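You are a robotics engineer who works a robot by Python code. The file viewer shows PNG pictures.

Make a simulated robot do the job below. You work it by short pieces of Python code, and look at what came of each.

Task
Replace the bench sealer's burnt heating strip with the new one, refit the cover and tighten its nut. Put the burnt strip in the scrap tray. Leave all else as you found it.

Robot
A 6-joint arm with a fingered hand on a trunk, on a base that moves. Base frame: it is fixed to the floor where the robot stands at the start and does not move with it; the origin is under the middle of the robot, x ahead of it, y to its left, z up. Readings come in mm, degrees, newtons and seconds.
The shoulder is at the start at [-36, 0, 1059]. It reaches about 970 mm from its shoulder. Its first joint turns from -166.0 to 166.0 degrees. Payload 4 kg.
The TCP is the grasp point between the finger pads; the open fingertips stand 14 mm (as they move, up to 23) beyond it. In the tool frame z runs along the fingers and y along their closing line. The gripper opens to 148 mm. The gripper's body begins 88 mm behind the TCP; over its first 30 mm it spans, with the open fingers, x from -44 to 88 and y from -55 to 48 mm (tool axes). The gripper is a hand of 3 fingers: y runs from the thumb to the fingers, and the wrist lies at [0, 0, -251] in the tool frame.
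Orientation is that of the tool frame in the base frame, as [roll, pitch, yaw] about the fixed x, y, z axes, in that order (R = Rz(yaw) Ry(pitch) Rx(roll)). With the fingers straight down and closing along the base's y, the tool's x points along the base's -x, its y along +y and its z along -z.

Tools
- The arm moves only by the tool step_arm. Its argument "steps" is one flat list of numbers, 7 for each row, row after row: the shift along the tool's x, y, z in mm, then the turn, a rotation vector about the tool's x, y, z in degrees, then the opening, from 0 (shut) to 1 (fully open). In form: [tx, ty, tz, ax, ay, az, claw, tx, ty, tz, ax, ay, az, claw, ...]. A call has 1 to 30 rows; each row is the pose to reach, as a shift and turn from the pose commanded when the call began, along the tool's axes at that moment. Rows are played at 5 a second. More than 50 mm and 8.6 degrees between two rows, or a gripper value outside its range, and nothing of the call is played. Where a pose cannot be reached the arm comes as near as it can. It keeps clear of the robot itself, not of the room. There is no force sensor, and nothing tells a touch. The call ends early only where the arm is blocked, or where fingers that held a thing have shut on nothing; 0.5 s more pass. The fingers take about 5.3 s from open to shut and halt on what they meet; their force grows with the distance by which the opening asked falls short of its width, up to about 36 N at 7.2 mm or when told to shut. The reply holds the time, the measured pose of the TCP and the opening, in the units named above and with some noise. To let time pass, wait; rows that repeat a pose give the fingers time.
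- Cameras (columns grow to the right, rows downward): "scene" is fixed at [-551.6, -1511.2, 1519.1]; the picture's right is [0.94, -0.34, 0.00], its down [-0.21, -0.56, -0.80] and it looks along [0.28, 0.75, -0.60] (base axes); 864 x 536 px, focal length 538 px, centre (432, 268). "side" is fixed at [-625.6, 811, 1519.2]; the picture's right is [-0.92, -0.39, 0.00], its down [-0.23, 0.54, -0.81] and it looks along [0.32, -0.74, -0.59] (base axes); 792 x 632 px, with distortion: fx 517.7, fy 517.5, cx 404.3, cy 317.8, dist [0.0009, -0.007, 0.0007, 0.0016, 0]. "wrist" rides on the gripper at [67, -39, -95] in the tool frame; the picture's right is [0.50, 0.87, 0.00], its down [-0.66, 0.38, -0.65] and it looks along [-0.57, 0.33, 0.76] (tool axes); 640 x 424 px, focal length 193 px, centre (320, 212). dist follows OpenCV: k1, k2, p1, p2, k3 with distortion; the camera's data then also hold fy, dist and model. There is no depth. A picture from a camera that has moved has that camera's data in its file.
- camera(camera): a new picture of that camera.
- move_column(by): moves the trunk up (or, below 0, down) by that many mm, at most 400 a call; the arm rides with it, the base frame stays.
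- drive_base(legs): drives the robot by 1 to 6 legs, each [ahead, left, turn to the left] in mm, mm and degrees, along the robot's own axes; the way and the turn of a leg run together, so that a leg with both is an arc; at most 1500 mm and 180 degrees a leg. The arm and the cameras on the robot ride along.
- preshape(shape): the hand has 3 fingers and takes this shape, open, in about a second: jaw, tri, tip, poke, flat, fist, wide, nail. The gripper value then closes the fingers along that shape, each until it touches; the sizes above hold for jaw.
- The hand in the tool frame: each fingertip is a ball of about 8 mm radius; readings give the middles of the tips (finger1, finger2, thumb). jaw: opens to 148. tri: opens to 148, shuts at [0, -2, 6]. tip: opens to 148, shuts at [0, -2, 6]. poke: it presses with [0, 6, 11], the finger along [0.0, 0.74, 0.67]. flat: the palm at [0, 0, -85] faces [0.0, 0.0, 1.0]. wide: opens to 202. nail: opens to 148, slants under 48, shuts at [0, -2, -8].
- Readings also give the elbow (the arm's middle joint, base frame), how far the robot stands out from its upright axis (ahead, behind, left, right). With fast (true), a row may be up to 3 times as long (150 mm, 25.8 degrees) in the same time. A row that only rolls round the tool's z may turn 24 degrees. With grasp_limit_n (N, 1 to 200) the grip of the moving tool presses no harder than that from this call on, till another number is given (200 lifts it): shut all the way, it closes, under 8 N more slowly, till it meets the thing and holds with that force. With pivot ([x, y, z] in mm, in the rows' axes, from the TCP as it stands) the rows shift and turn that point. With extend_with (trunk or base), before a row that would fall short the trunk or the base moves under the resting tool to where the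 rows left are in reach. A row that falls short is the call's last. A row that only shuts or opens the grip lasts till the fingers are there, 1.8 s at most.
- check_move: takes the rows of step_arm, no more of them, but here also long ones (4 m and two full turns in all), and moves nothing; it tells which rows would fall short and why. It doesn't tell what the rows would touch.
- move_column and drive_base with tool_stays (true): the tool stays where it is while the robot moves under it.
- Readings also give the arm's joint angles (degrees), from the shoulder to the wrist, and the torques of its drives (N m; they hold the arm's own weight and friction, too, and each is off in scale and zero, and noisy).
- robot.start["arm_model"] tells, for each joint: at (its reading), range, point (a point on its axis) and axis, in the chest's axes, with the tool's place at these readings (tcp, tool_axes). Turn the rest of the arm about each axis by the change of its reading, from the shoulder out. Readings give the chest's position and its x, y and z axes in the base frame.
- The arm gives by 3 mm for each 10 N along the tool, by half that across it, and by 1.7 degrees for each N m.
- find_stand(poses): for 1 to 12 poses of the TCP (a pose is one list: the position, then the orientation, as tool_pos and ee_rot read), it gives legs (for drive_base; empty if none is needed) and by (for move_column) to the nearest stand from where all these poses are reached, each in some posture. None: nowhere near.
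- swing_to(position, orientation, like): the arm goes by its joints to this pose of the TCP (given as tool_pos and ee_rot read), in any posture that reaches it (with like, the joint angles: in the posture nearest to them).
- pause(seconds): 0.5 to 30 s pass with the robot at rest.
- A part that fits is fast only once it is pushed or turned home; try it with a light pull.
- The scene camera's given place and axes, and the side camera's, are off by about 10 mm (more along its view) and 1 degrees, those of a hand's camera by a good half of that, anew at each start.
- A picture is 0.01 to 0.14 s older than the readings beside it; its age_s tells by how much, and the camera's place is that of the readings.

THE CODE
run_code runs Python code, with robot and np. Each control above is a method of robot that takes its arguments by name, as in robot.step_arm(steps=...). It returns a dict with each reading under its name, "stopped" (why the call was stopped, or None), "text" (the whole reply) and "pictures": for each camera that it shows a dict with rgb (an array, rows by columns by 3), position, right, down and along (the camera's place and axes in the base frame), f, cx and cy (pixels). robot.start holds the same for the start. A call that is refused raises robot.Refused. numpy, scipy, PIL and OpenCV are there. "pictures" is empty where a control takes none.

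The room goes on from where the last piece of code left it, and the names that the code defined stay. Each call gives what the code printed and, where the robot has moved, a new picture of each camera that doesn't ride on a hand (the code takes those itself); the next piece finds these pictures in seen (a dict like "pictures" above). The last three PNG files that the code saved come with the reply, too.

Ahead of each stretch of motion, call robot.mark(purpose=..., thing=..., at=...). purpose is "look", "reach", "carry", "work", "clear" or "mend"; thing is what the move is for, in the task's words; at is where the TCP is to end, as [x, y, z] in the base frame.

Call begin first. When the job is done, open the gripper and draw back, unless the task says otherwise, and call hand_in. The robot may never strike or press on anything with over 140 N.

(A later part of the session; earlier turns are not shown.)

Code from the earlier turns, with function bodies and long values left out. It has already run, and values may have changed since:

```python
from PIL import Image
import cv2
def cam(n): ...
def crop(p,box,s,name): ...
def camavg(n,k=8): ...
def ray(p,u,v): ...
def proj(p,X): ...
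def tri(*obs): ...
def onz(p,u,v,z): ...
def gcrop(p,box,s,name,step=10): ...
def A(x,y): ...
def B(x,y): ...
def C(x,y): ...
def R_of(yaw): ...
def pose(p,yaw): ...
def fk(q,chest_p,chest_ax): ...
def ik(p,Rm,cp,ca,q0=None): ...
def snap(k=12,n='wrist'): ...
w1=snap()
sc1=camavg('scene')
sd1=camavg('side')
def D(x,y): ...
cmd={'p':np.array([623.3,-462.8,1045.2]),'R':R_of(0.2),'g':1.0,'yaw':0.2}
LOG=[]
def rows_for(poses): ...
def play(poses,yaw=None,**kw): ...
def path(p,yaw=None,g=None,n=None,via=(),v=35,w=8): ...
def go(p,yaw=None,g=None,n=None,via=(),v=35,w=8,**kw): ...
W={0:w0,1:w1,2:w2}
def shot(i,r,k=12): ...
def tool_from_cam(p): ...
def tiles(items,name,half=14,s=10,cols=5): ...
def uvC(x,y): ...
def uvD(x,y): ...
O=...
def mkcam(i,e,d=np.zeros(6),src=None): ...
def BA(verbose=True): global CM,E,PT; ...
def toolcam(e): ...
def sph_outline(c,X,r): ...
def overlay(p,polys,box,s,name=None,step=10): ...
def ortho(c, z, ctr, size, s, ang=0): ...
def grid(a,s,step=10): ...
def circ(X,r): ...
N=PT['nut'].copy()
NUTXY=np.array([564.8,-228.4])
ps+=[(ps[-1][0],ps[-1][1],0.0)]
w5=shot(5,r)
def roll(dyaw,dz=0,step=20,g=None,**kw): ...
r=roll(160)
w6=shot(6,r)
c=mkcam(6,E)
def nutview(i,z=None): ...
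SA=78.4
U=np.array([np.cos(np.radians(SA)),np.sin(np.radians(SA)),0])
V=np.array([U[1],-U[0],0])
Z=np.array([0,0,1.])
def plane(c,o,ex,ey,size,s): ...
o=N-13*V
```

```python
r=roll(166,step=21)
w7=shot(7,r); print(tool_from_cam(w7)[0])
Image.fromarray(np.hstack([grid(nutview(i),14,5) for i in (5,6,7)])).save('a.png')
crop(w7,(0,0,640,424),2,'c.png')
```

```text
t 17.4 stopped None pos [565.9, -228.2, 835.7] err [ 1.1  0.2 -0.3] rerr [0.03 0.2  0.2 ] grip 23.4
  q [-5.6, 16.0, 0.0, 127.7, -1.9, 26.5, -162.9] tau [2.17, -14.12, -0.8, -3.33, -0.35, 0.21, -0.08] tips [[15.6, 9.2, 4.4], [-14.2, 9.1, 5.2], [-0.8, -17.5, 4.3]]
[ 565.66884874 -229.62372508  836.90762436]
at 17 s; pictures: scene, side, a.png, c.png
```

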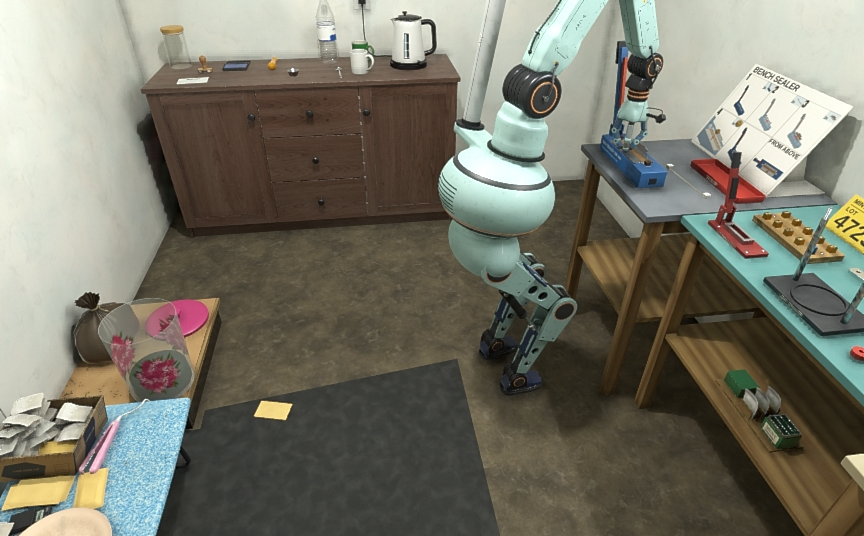

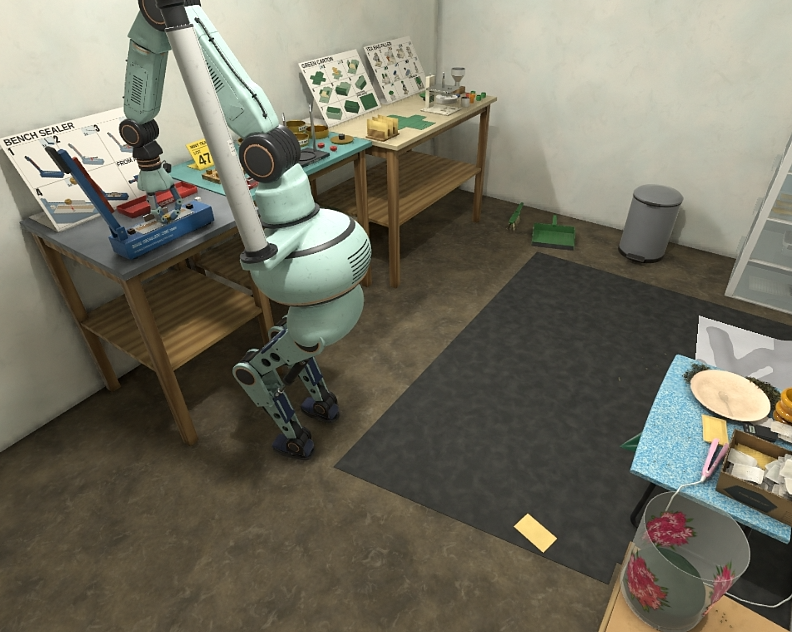

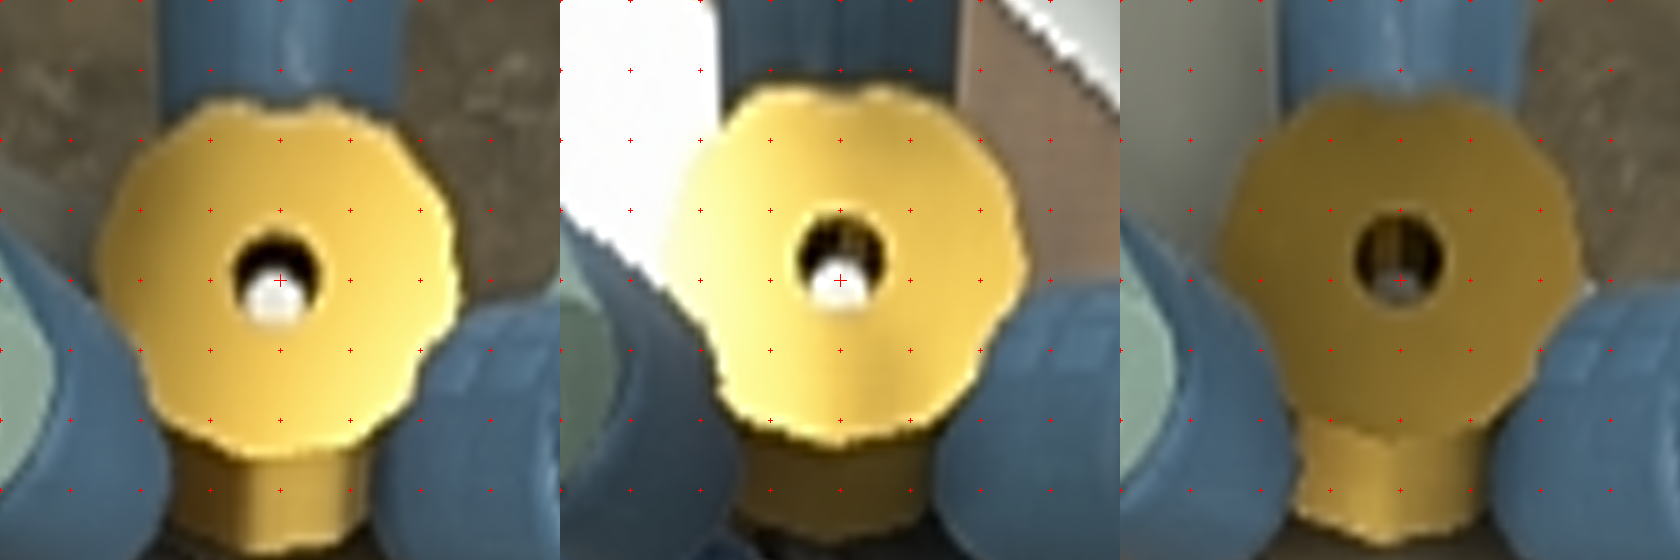

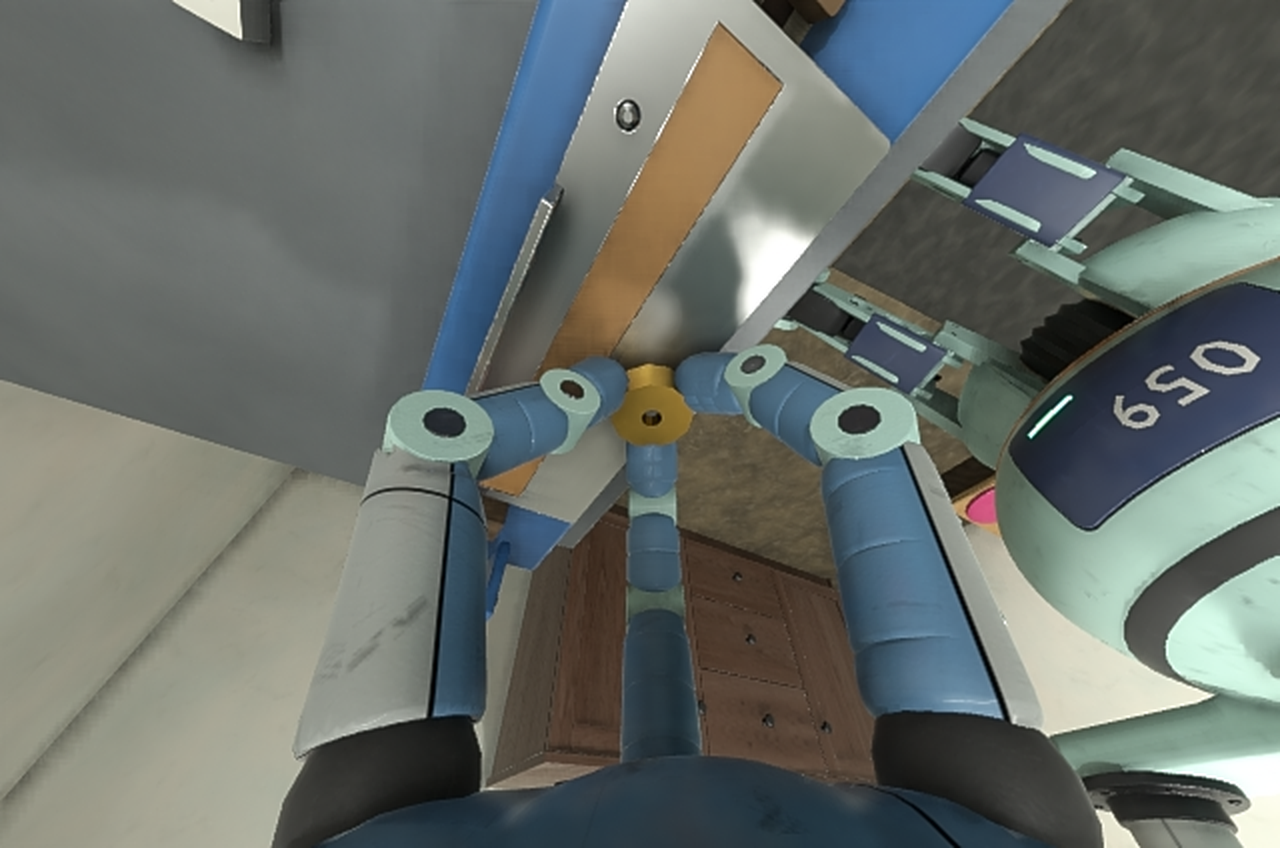

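```python
r=go(cmd['p']+[0,0,3],n=1)
w8=shot(8,r); print(tool_from_cam(w8)[0])
Image.fromarray(np.hstack([grid(nutview(i),14,5) for i in (7,8)])).save('a.png')
crop(w8,(0,0,640,424),2,'c.png')
```

```text
t 17.8 stopped None pos [565.9, -229.5, 836.6] err [ 1.1 -1.1 -2.4] rerr [0.03 0.2  0.2 ] grip 23.5
  q [-5.6, 15.9, 0.0, 127.7, -1.9, 26.7, -162.9] tau [1.85, -16.99, -0.95, -4.16, -0.39, 0.13, -0.02] tips [[15.6, 9.2, 4.4], [-14.2, 9.1, 5.2], [-0.8, -17.5, 4.3]]
[ 565.39889442 -229.67448723  836.53678549]
at 18 s; pictures: scene, side, a.png, c.png
```

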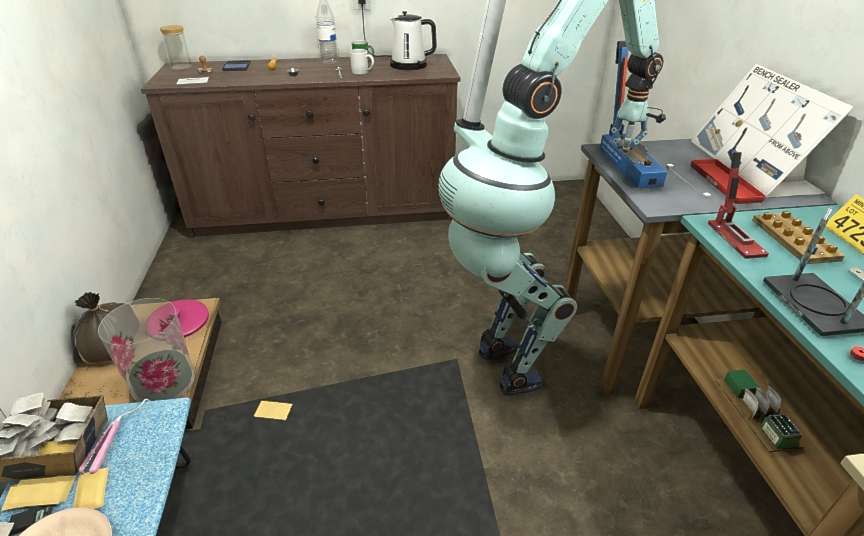

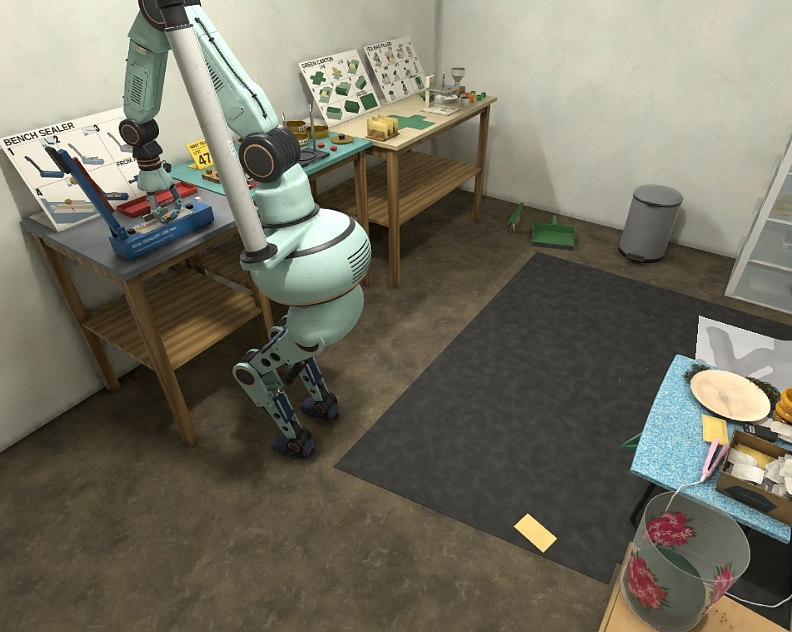

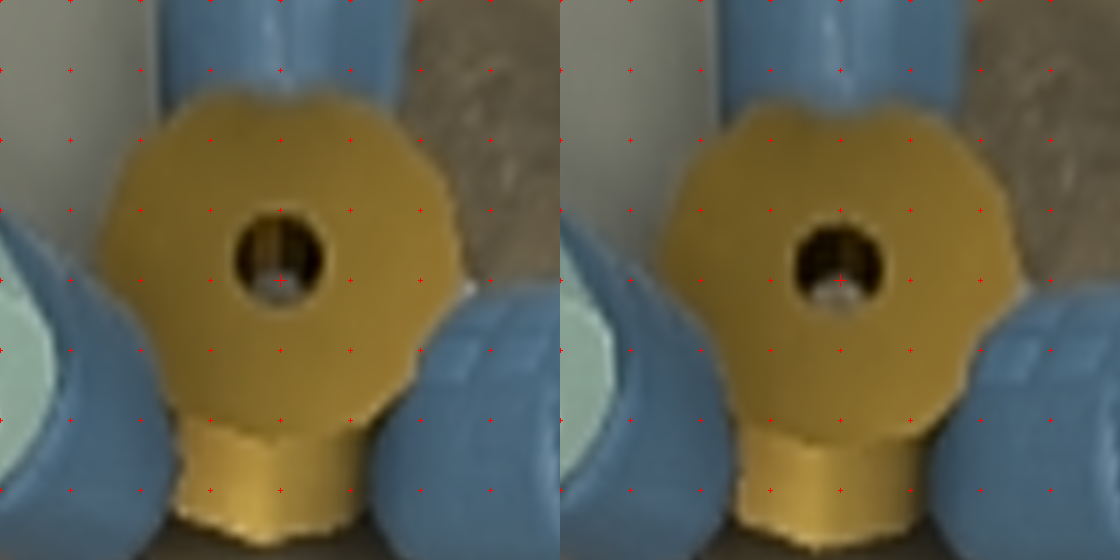

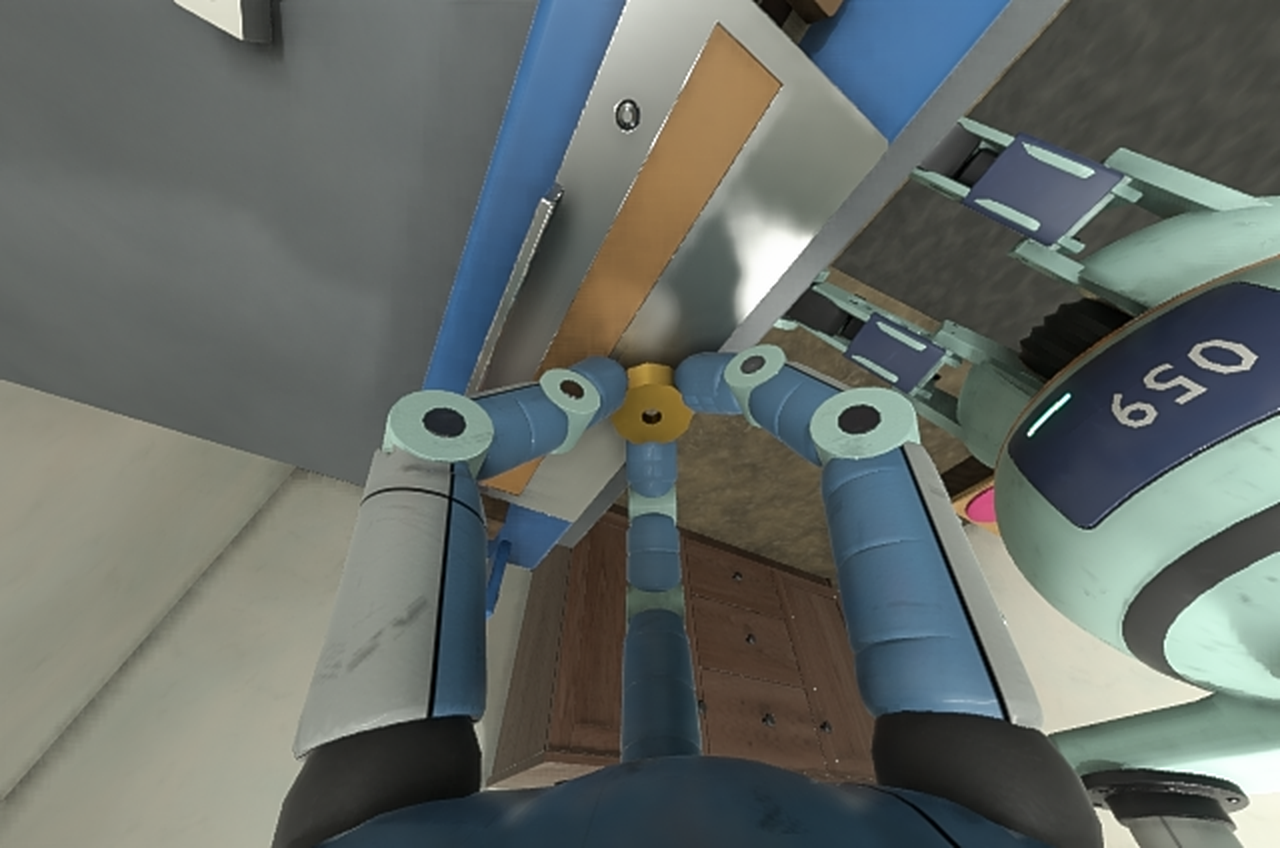

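```python
def onplane(c,u,v,o,n):
    p,d=ray(c,u,v); return (p+d*((np.array(o)-p)@n)/(d@n)).round(1)
tc=toolcam(E)
for nm,uv in dict(d44=(266.7,186),m44=(199,208),d22=(285.8,193.6),m22=(222,211)).items(): print(nm,onplane(tc,*uv,(10.5,0,0),np.array([1.,0,0])))
# tab top corners
O['tabRb']={4:(180+783/4.5,20+273/4.5),3:(260+567/6,860/6),7:(271.5,99)}
O['tabRf']={4:(180+788/4.5,20+295/4.5),3:(260+548/6,875/6),7:(276.3,103)}
O['tabLb']={4:(180+230/4.5,20+566/4.5),3:(260+150/6,268/6)}
O['tabLf']={4:(180+240/4.5,20+579/4.5),3:(260+127/6,291/6)}
CM[7]=mkcam(7,E)
for k in ['tabRb','tabRf','tabLb','tabLf']:
    X,e=tri(*[(CM[i],*uv) for i,uv in O[k].items()]); print(k,X,e,((X-N)@U).round(1),((X-N)@V).round(1))
for k,X in PT.items(): print(k,((X-N)@U).round(1),((X-N)@V).round(1))
```

```text
d44 [ 10.5 -39.2 -18.7]
m44 [ 10.5 -57.1 -45.3]
d22 [ 10.5 -29.7 -18.2]
m22 [ 10.5 -50.6 -43.1]
tabRb [ 609.3 -278.6  838.6] [0.6, 0.5, 0.1] -39.3 53.5
tabRf [ 606.9 -278.   839.2] [0.3, 0.3, 0.3] -39.2 51.0
tabLb [ 624.6 -201.4  838.1] [0.4, 0.4] 39.4 53.0
tabLf [ 622.  -200.5  837.4] [0.1, 0.1] 39.8 50.2
newR -222.3 164.1
newL -22.2 155.1
endR -100.1 27.5
pinR -60.2 44.4
pinL 60.4 44.2
covFR -87.7 -10.9
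covBR -87.6 53.2
covFL 87.5 -10.5
nut 0.0 0.0
tapeFR -81.9 18.5
tapeBR -82.0 36.3
tapeFL 81.8 18.8
at 18 s; pictures: none, as the robot has not moved
```

```python
def rollposes(p,y0,dyaw,g,step=22):
    n=int(np.ceil(abs(dyaw)/step))
    return [(np.array(p,float),R_of(y0+dyaw*i/n),g) for i in range(1,n+1)]
p=np.array([*NUTXY,838.0]); y0=cmd['yaw']
r=play([(cmd['p'],cmd['R'],0.25),(p,R_of(y0-8),0.25)]+rollposes(p,y0-8,-322,0.25,23)+[(p,R_of(y0-330),0.0)],yaw=y0-330)
w9=shot(9,r); print(tool_from_cam(w9)[0])
Image.fromarray(np.hstack([grid(nutview(i),14,5) for i in (5,8,9)])).save('a.png')
```

```text
t 23.8 stopped None pos [565.7, -230.5, 835.9] err [ 0.9 -2.1 -2.1] rerr [0.32 0.01 0.1 ] grip 21.9
  q [-5.5, 15.7, 0.0, 127.9, -1.7, 26.4, 167.0] tau [-0.19, -16.1, -0.82, -3.24, 0.17, 0.21, 0.02] tips [[14.6, 8.2, 5.2], [-14.7, 8.9, 5.0], [-0.8, -16.7, 5.3]]
[ 565.11302196 -229.36022483  838.10394077]
at 24 s; pictures: scene, side, a.png
```

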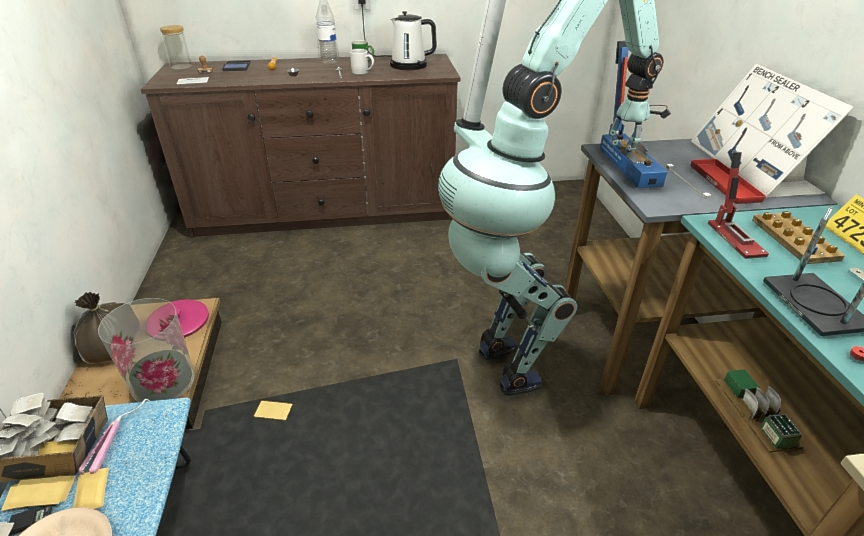

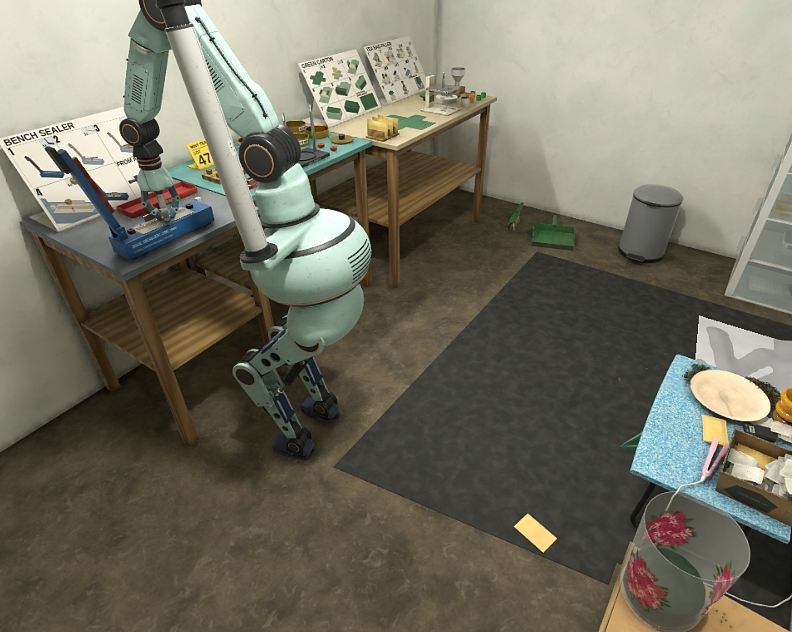

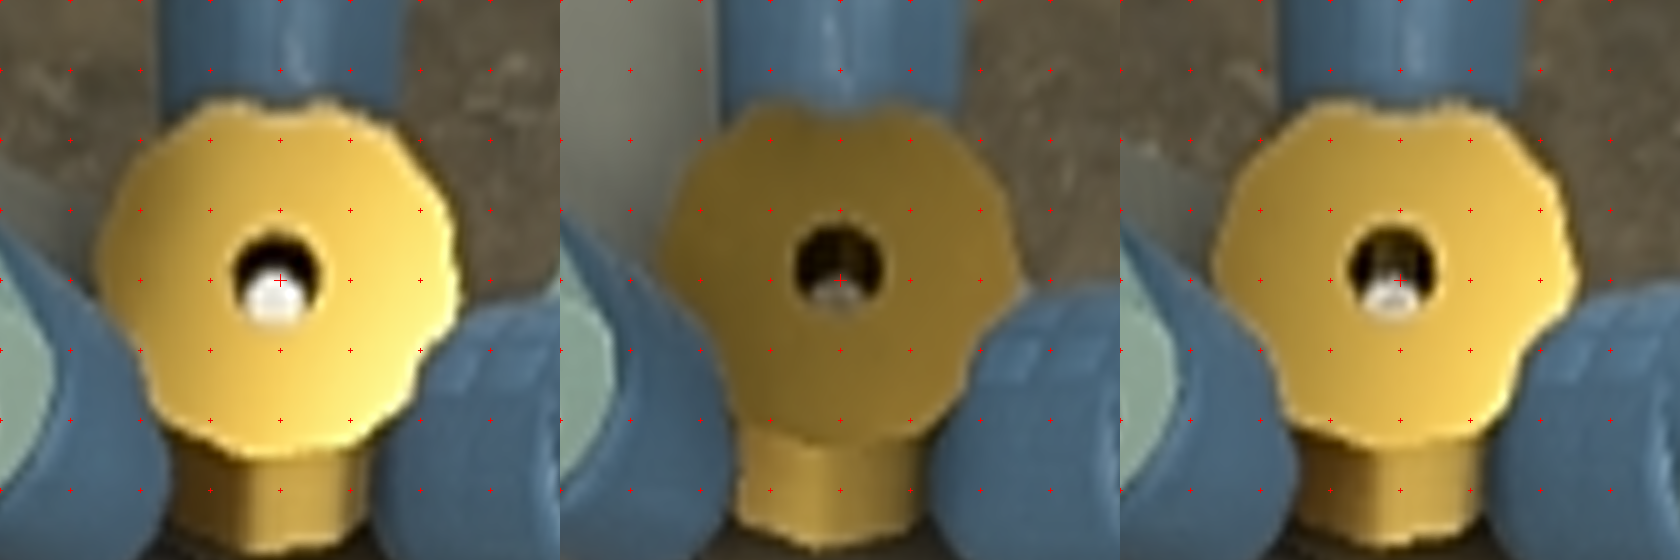

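```python
def stroke_out(dy=330,dz=1.8):
    p=cmd['p']+[0,0,dz]; y0=cmd['yaw']
    ps=rollposes(cmd['p'],y0,dy-6,0.0,22)+[(p,R_of(y0+dy),0.0)]
    return play(ps,yaw=y0+dy)
r=stroke_out()
w10=shot(10,r); print(tool_from_cam(w10)[0])
Image.fromarray(np.hstack([grid(nutview(i),14,5) for i in (8,9,10)])).save('a.png')
crop(w10,(0,0,640,424),2,'c.png')
```

```text
t 27.5 stopped None pos [564.2, -230.4, 837.5] err [-0.6 -2.  -2.3] rerr [ 0.1  -0.02 -0.2 ] grip 21.5
  q [-5.5, 15.6, 0.0, 127.8, -1.8, 26.7, -162.7] tau [0.48, -16.27, -0.78, -4.2, 0.28, 0.35, -0.08] tips [[13.9, 8.1, 5.1], [-14.7, 8.9, 5.0], [-0.8, -16.7, 5.3]]
[ 564.74774676 -230.85619491  837.69202098]
at 27 s; pictures: scene, side, a.png, c.png
```

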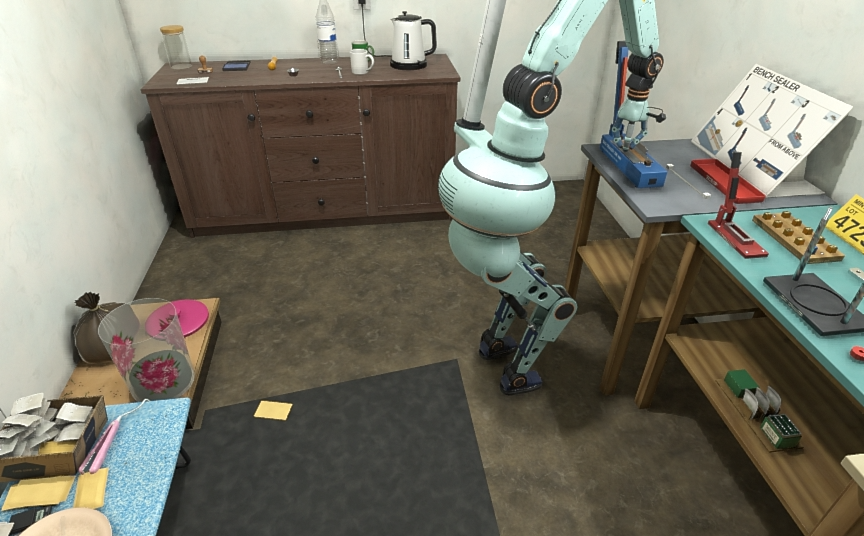

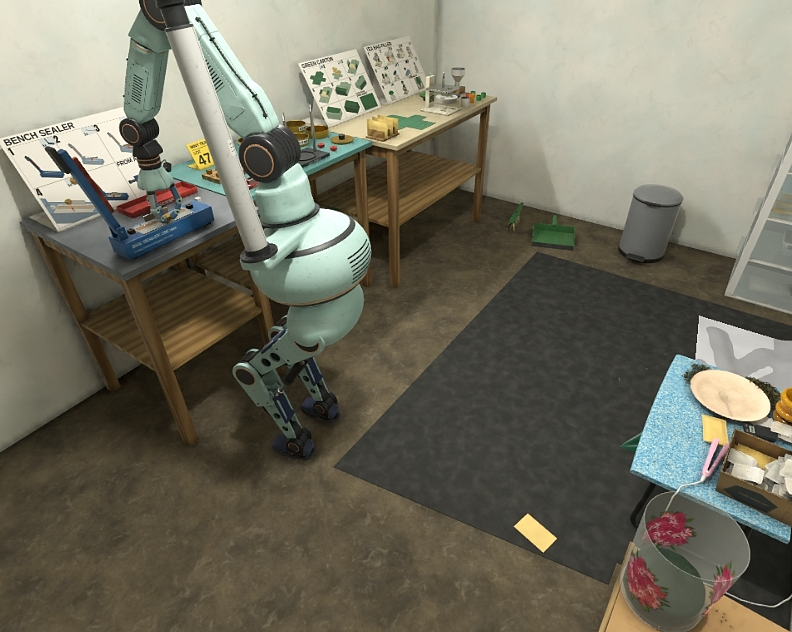

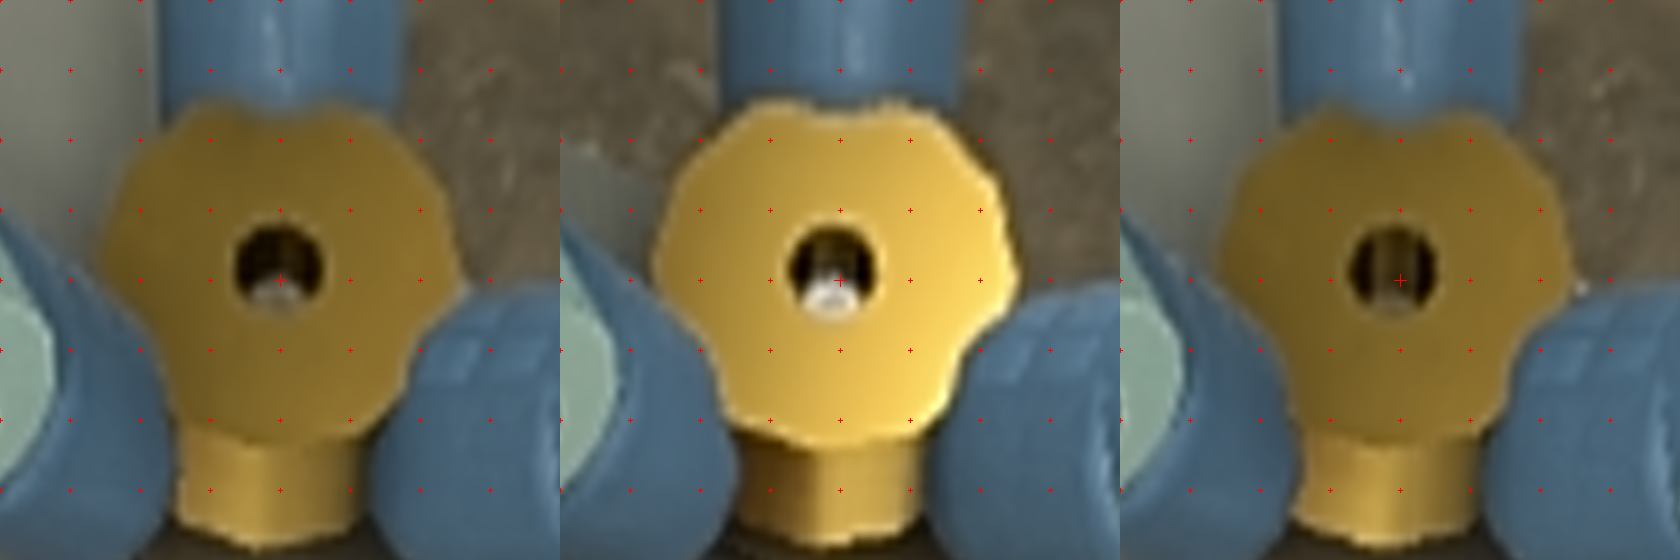

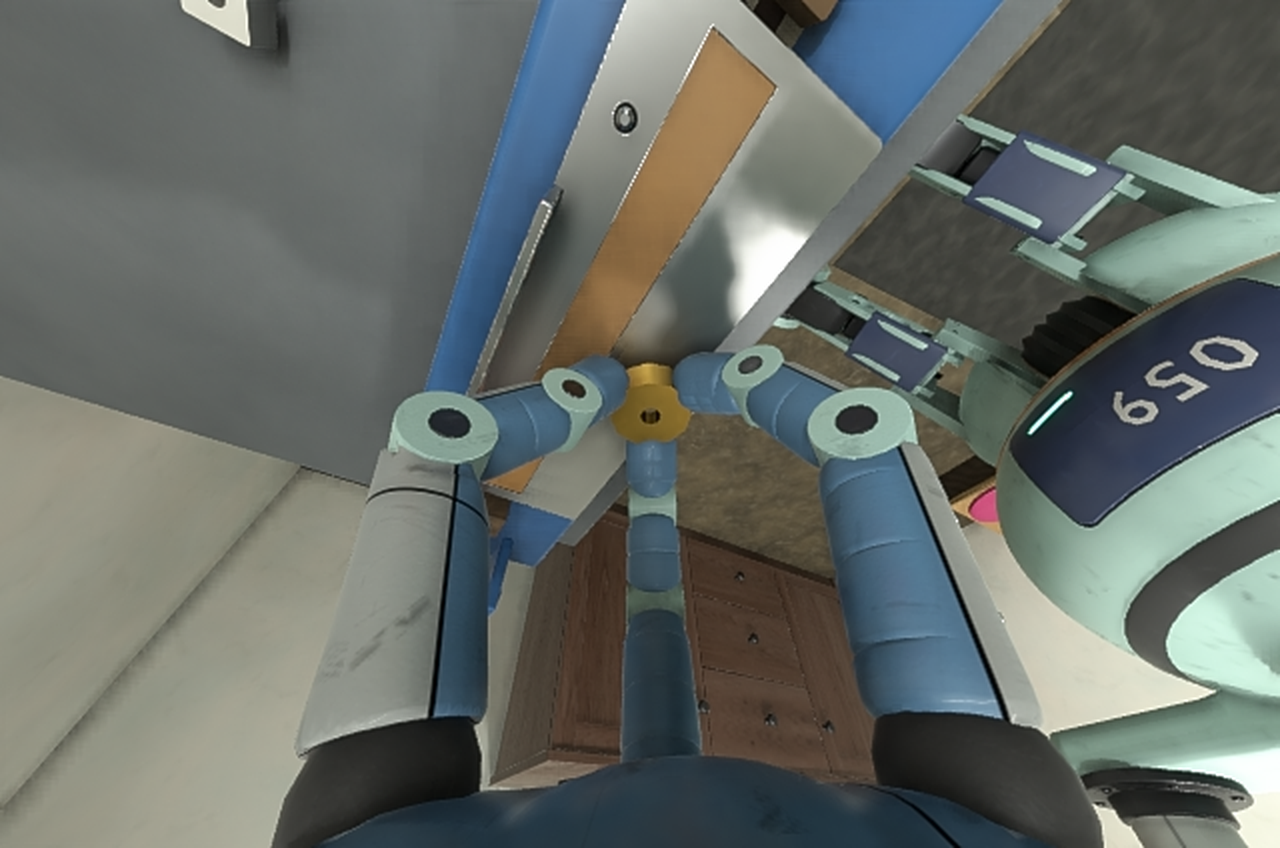

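```python
def regrip(z,dy):
    p=np.array([*NUTXY,z]); y0=cmd['yaw']; s=np.sign(dy)
    return play([(cmd['p'],cmd['R'],0.25),(p,R_of(y0+8*s),0.25)]+rollposes(p,y0+8*s,dy-8*s,0.25,23)+[(p,R_of(y0+dy),0.0)],yaw=y0+dy)
r=regrip(838.5,-330)
w11=shot(11,r); print(tool_from_cam(w11)[0])
r=stroke_out(dz=2.5)
w12=shot(12,r); print(tool_from_cam(w12)[0])
Image.fromarray(np.hstack([grid(nutview(i),14,5) for i in (10,11,12)])).save('a.png')
crop(w12,(0,0,640,424),2,'c.png')
```

```text
t 33.0 stopped None pos [564.0, -230.0, 837.6] err [-0.8 -1.6 -0.9] rerr [ 0.2  -0.25  0.3 ] grip 22.6
  q [-5.5, 15.5, 0.0, 128.0, -1.8, 26.4, 166.9] tau [0.69, -16.03, -0.71, -4.12, 0.15, -0.04, -0.04] tips [[14.6, 8.3, 4.4], [-14.7, 8.9, 5.0], [-0.8, -16.7, 5.3]]
[ 566.88626476 -229.91916719  837.93209664]
t 36.6 stopped None pos [564.5, -229.8, 838.5] err [-0.3 -1.4 -2.5] rerr [0.12 0.08 0.3 ] grip 23.0
  q [-5.5, 15.4, 0.0, 127.9, -1.8, 26.8, -163.1] tau [1.49, -17.32, -0.88, -4.84, -0.11, 0.25, -0.05] tips [[14.6, 9.4, 5.6], [-14.9, 7.4, 4.7], [0.2, -17.5, 4.4]]
[ 565.2773792  -229.87584071  839.432825  ]
at 37 s; pictures: scene, side, a.png, c.png
```

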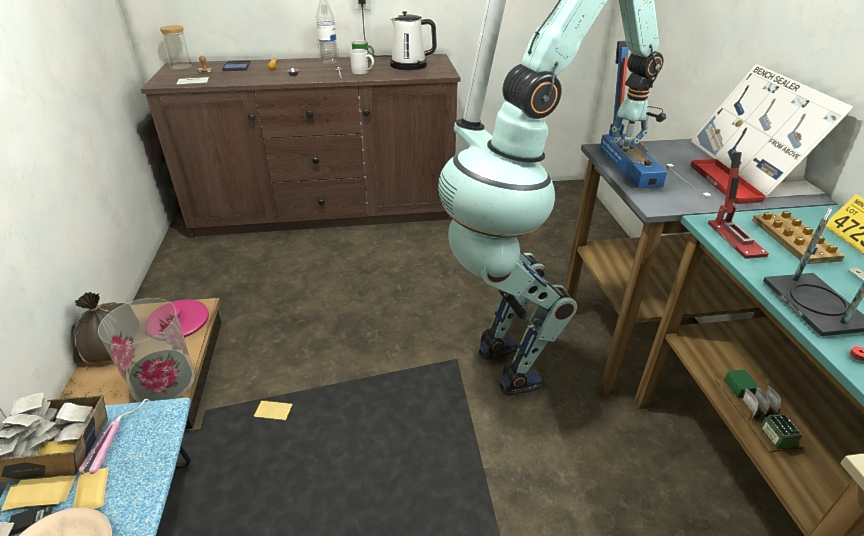

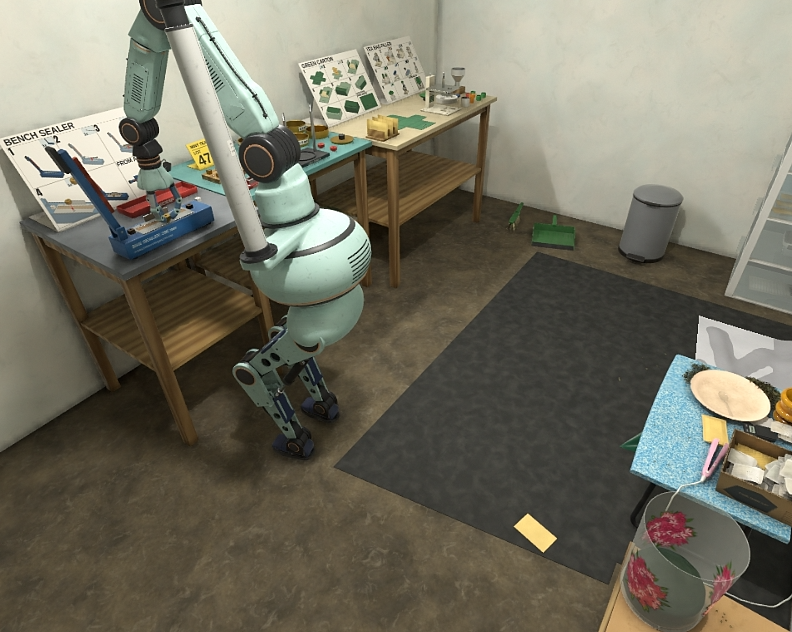

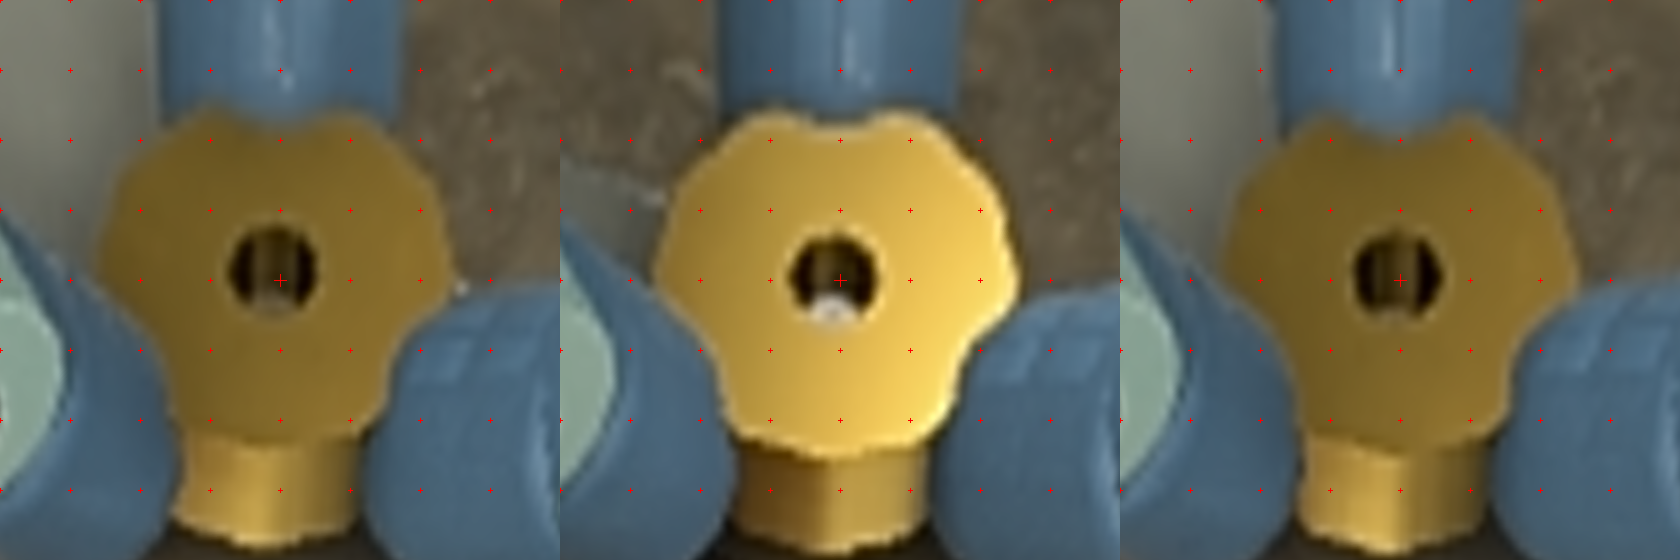

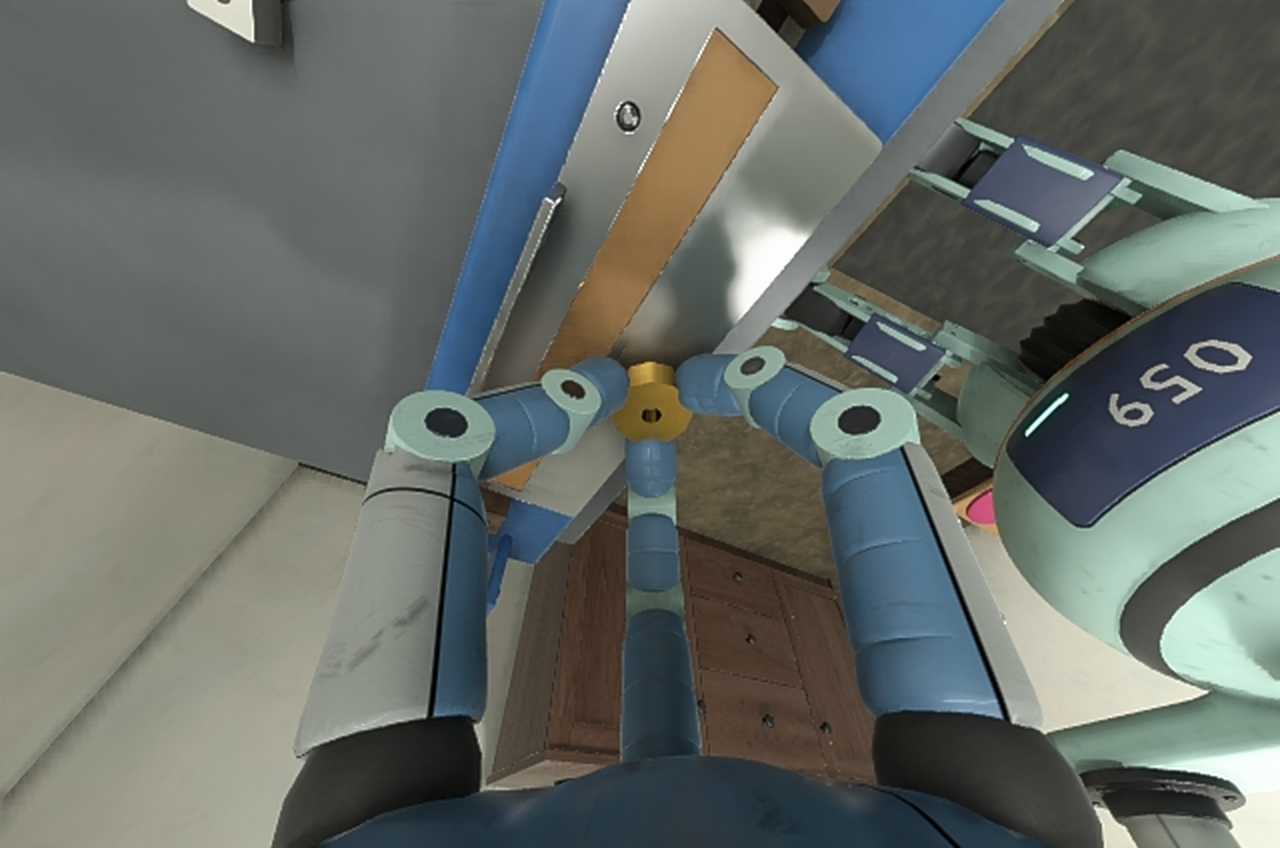

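```python
def stroke_out(dy=330,dz=2.3):
    p=cmd['p']+[0,0,dz]; y0=cmd['yaw']
    ps=[(p,R_of(y0+8),0.0)]+rollposes(p,y0+8,dy-8,0.0,22)
    return play(ps,yaw=y0+dy)
r=regrip(839.0,-330)
w13=shot(13,r); print(tool_from_cam(w13)[0])
r=stroke_out(dz=2.6)
w14=shot(14,r); print(tool_from_cam(w14)[0])
Image.fromarray(np.hstack([grid(nutview(i),14,5) for i in (12,13,14)])).save('a.png')
crop(w14,(0,0,640,424),2,'c.png')
```

```text
t 42.5 stopped None pos [564.0, -229.8, 838.5] err [-0.8 -1.4 -0.5] rerr [-0.06 -0.13 -0.1 ] grip 21.6
  q [-5.7, 15.3, 0.0, 128.0, -2.3, 26.6, 167.8] tau [0.73, -15.59, -0.67, -4.2, -0.04, -0.17, -0.03] tips [[15.0, 8.4, 4.5], [-14.9, 7.4, 4.7], [0.5, -18.0, 5.3]]
[ 564.25914033 -229.6873796   839.08303641]
t 46.2 stopped None pos [565.3, -229.9, 840.1] err [ 0.5 -1.5 -1.5] rerr [0.21 0.06 0.2 ] grip 21.3
  q [-5.6, 15.3, 0.0, 127.7, -1.9, 27.2, -162.8] tau [0.27, -17.01, -0.8, -5.13, -0.08, 0.0, -0.01] tips [[14.2, 8.2, 4.8], [-14.9, 9.3, 5.0], [-0.2, -16.9, 5.9]]
[ 565.1268748  -230.62056264  840.07019079]
at 46 s; pictures: scene, side, a.png, c.png
```

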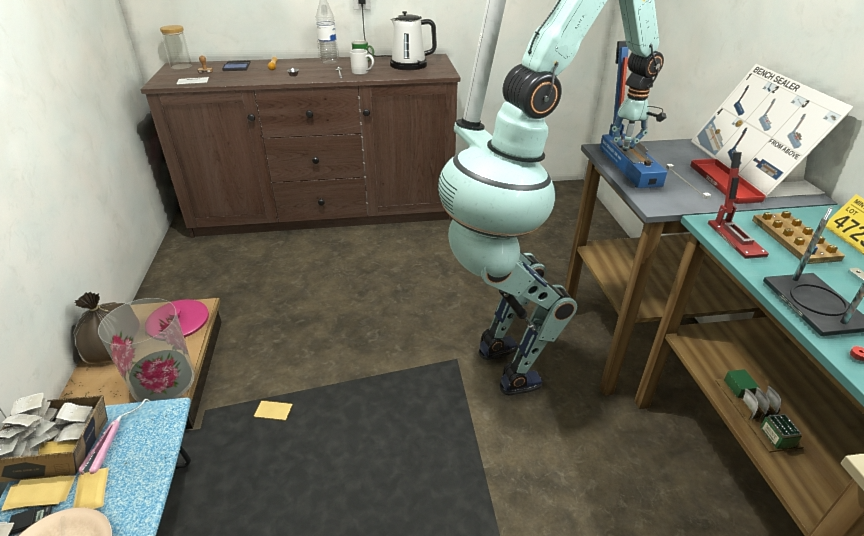

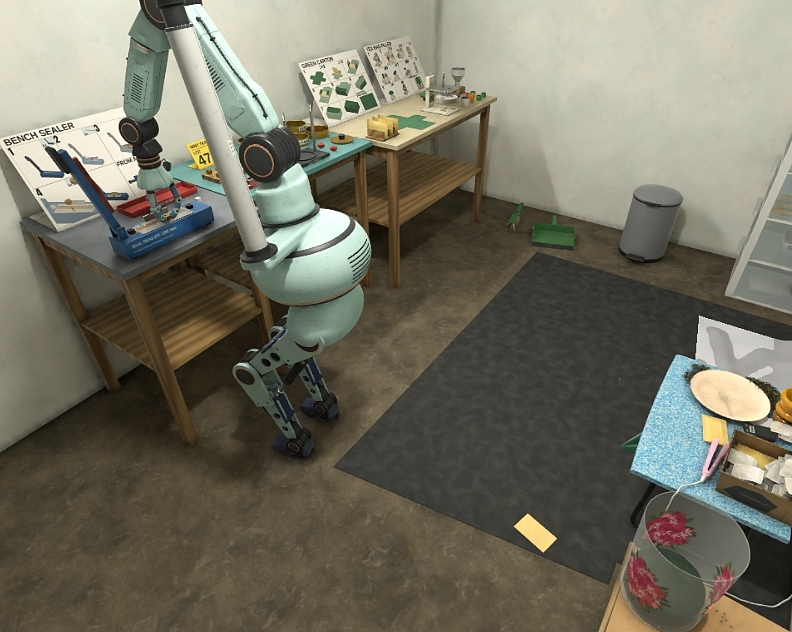

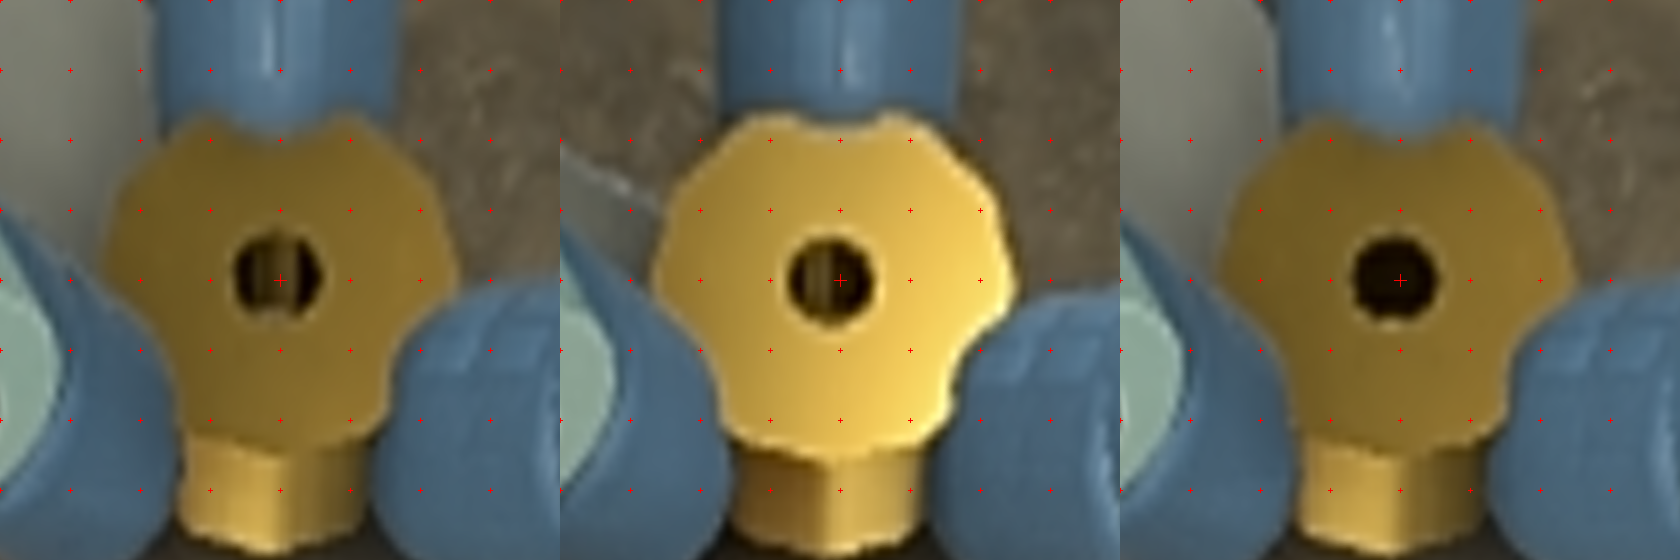

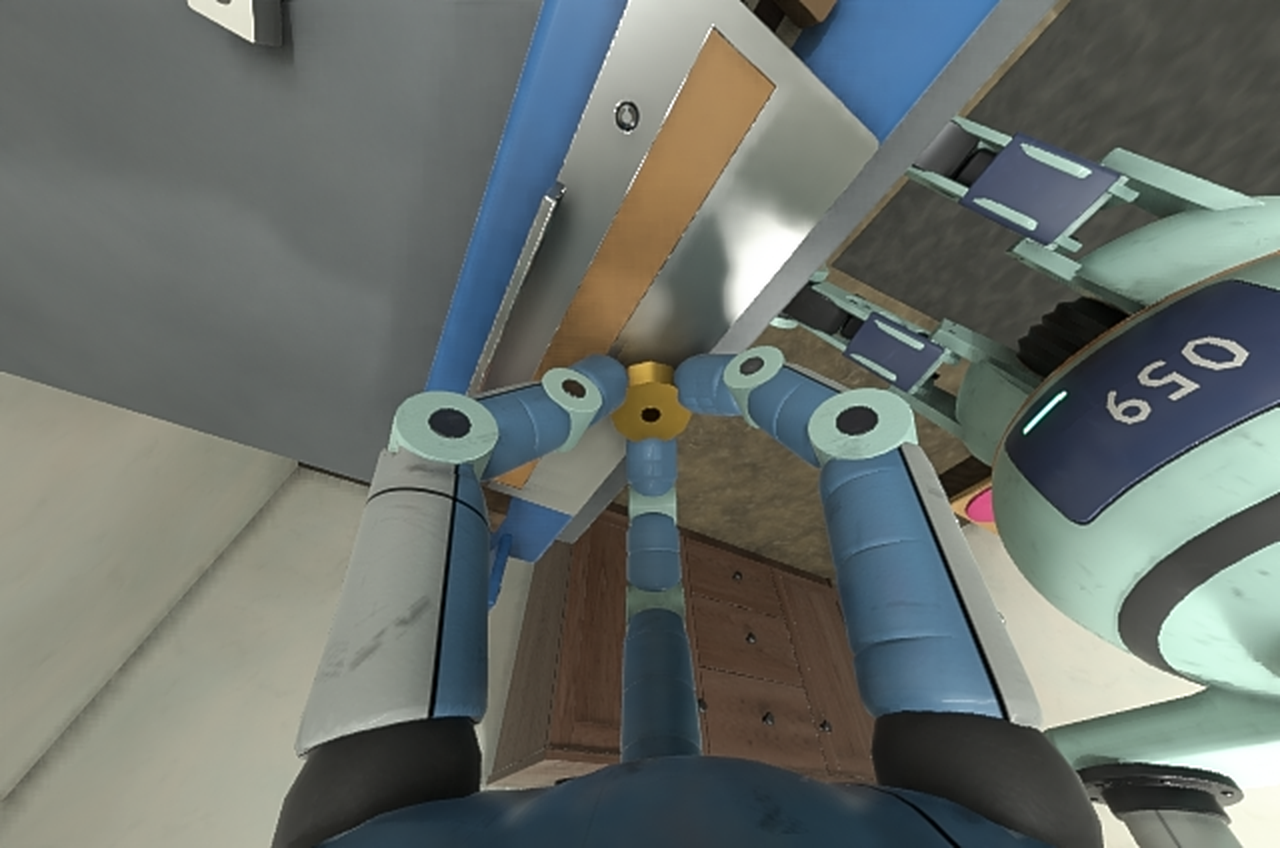

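```python
CP=np.mean([l[1]['chest position'] for l in LOG],0); CA=np.mean([l[1]['chest axes'] for l in LOG],0)
print([l[1]['chest position'] for l in LOG])
for i in range(2,15):
    r_=W[i]['r']; print(i,W[i]['cmd']['p'],W[i]['cmd']['yaw'],'read',(np.array(r_['tool_pos'])-W[i]['cmd']['p']).round(1),'cam',(tool_from_cam(W[i])[0]-W[i]['cmd']['p']).round(1),'fk',(fk(r_['joint angles'],CP,CA)[0]-W[i]['cmd']['p']).round(1),r_['joint torques'][:4])
it=[]
for i in (7,8,10,12,14): it.append((f'lug{i}',W[i],128,20))
for i in (7,8,10,12,14): it.append((f'pin{i}',W[i],313,58))
for i in (7,8,10,12,14): it.append((f'tape{i}',W[i],389,43))
for i in (7,8,10,12,14): it.append((f'tapeL{i}',W[i],260,246))
tiles(it,'a.png',half=13,s=10)
sd=camavg('side');sc=camavg('scene')
tiles([('sd1',sd1,166,219),('now',sd,166,219),('sc1',sc1,626,148),('now',sc,626,148)],'b.png',half=16,s=14,cols=2)
```

```text
[[152.6, -267.7, 1065.2], [152.8, -267.6, 1065.2], [152.6, -267.5, 1065.2], [152.7, -267.6, 1065.2], [152.6, -267.6, 1065.2], [152.7, -267.3, 1065.2], [153.1, -267.2, 1065.1], [152.8, -267.6, 1065.2], [153.1, -267.7, 1065.2], [152.7, -267.6, 1065.2], [153.1, -267.2, 1065.2], [152.7, -267.5, 1065.2], [152.9, -267.6, 1065.2]]
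2 [ 600. -350.  955.] -100 read [ 0.5 -2.5 -1.3] cam [ 0.4 -0.9  0.4] fk [ 0.4 -1.2  0.2] [0.76, -13.36, -0.82, -5.96]
3 [ 580. -270.  900.] -170 read [ 0.2 -1.6 -2.3] cam [ 0.5 -0.6 -0.6] fk [-0.2 -0.9  0. ] [0.95, -13.95, -0.7, -4.54]
4 [ 564.6 -228.6  860. ] -246 read [-0.3 -0.3  0.6] cam [-0.1 -1.1  0. ] fk [ 0.  -0.4  0.7] [0.61, -14.25, -0.71, -4.22]
5 [ 564.8 -228.4  836. ] -246 read [-1.4  0.  -1.3] cam [ 0.6 -1.1 -1. ] fk [-0.3 -0.8  0.1] [0.37, -15.24, -0.79, -3.73]
6 [ 564.8 -228.4  836. ] -86 read [ 1.  -0.3 -0.7] cam [ 0.3 -0.1 -1.1] fk [ 0.5 -0.9 -0.2] [0.75, -14.79, -0.83, -4.0]
7 [ 564.8 -228.4  836. ] 80 read [ 1.1  0.2 -0.3] cam [ 0.9 -1.2  0.9] fk [ 0.3 -0.7  0.1] [2.17, -14.12, -0.8, -3.33]
8 [ 564.8 -228.4  839. ] 80 read [ 1.1 -1.1 -2.4] cam [ 0.6 -1.3 -2.5] fk [-0.2 -0.8 -2.2] [1.85, -16.99, -0.95, -4.16]
9 [ 564.8 -228.4  838. ] -250 read [ 0.9 -2.1 -2.1] cam [ 0.3 -1.   0.1] fk [-0.  -1.1 -0.6] [-0.19, -16.1, -0.82, -3.24]
10 [ 564.8 -228.4  839.8] 80 read [-0.6 -2.  -2.3] cam [-0.1 -2.5 -2.1] fk [ 0.1 -1.3 -1.4] [0.48, -16.27, -0.78, -4.2]
11 [ 564.8 -228.4  838.5] -250 read [-0.8 -1.6 -0.9] cam [ 2.1 -1.5 -0.6] fk [-0.1 -1.3 -0.1] [0.69, -16.03, -0.71, -4.12]
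12 [ 564.8 -228.4  841. ] 80 read [-0.3 -1.4 -2.5] cam [ 0.5 -1.5 -1.6] fk [-0.5 -1.4 -1.6] [1.49, -17.32, -0.88, -4.84]
13 [ 564.8 -228.4  839. ] -250 read [-0.8 -1.4 -0.5] cam [-0.5 -1.3  0.1] fk [-0.3 -0.9  0.8] [0.73, -15.59, -0.67, -4.2]
14 [ 564.8 -228.4  841.6] 80 read [ 0.5 -1.5 -1.5] cam [ 0.3 -2.2 -1.5] fk [-0.  -0.9 -0.8] [0.27, -17.01, -0.8, -5.13]
at 46 s; pictures: a.png, b.png
```

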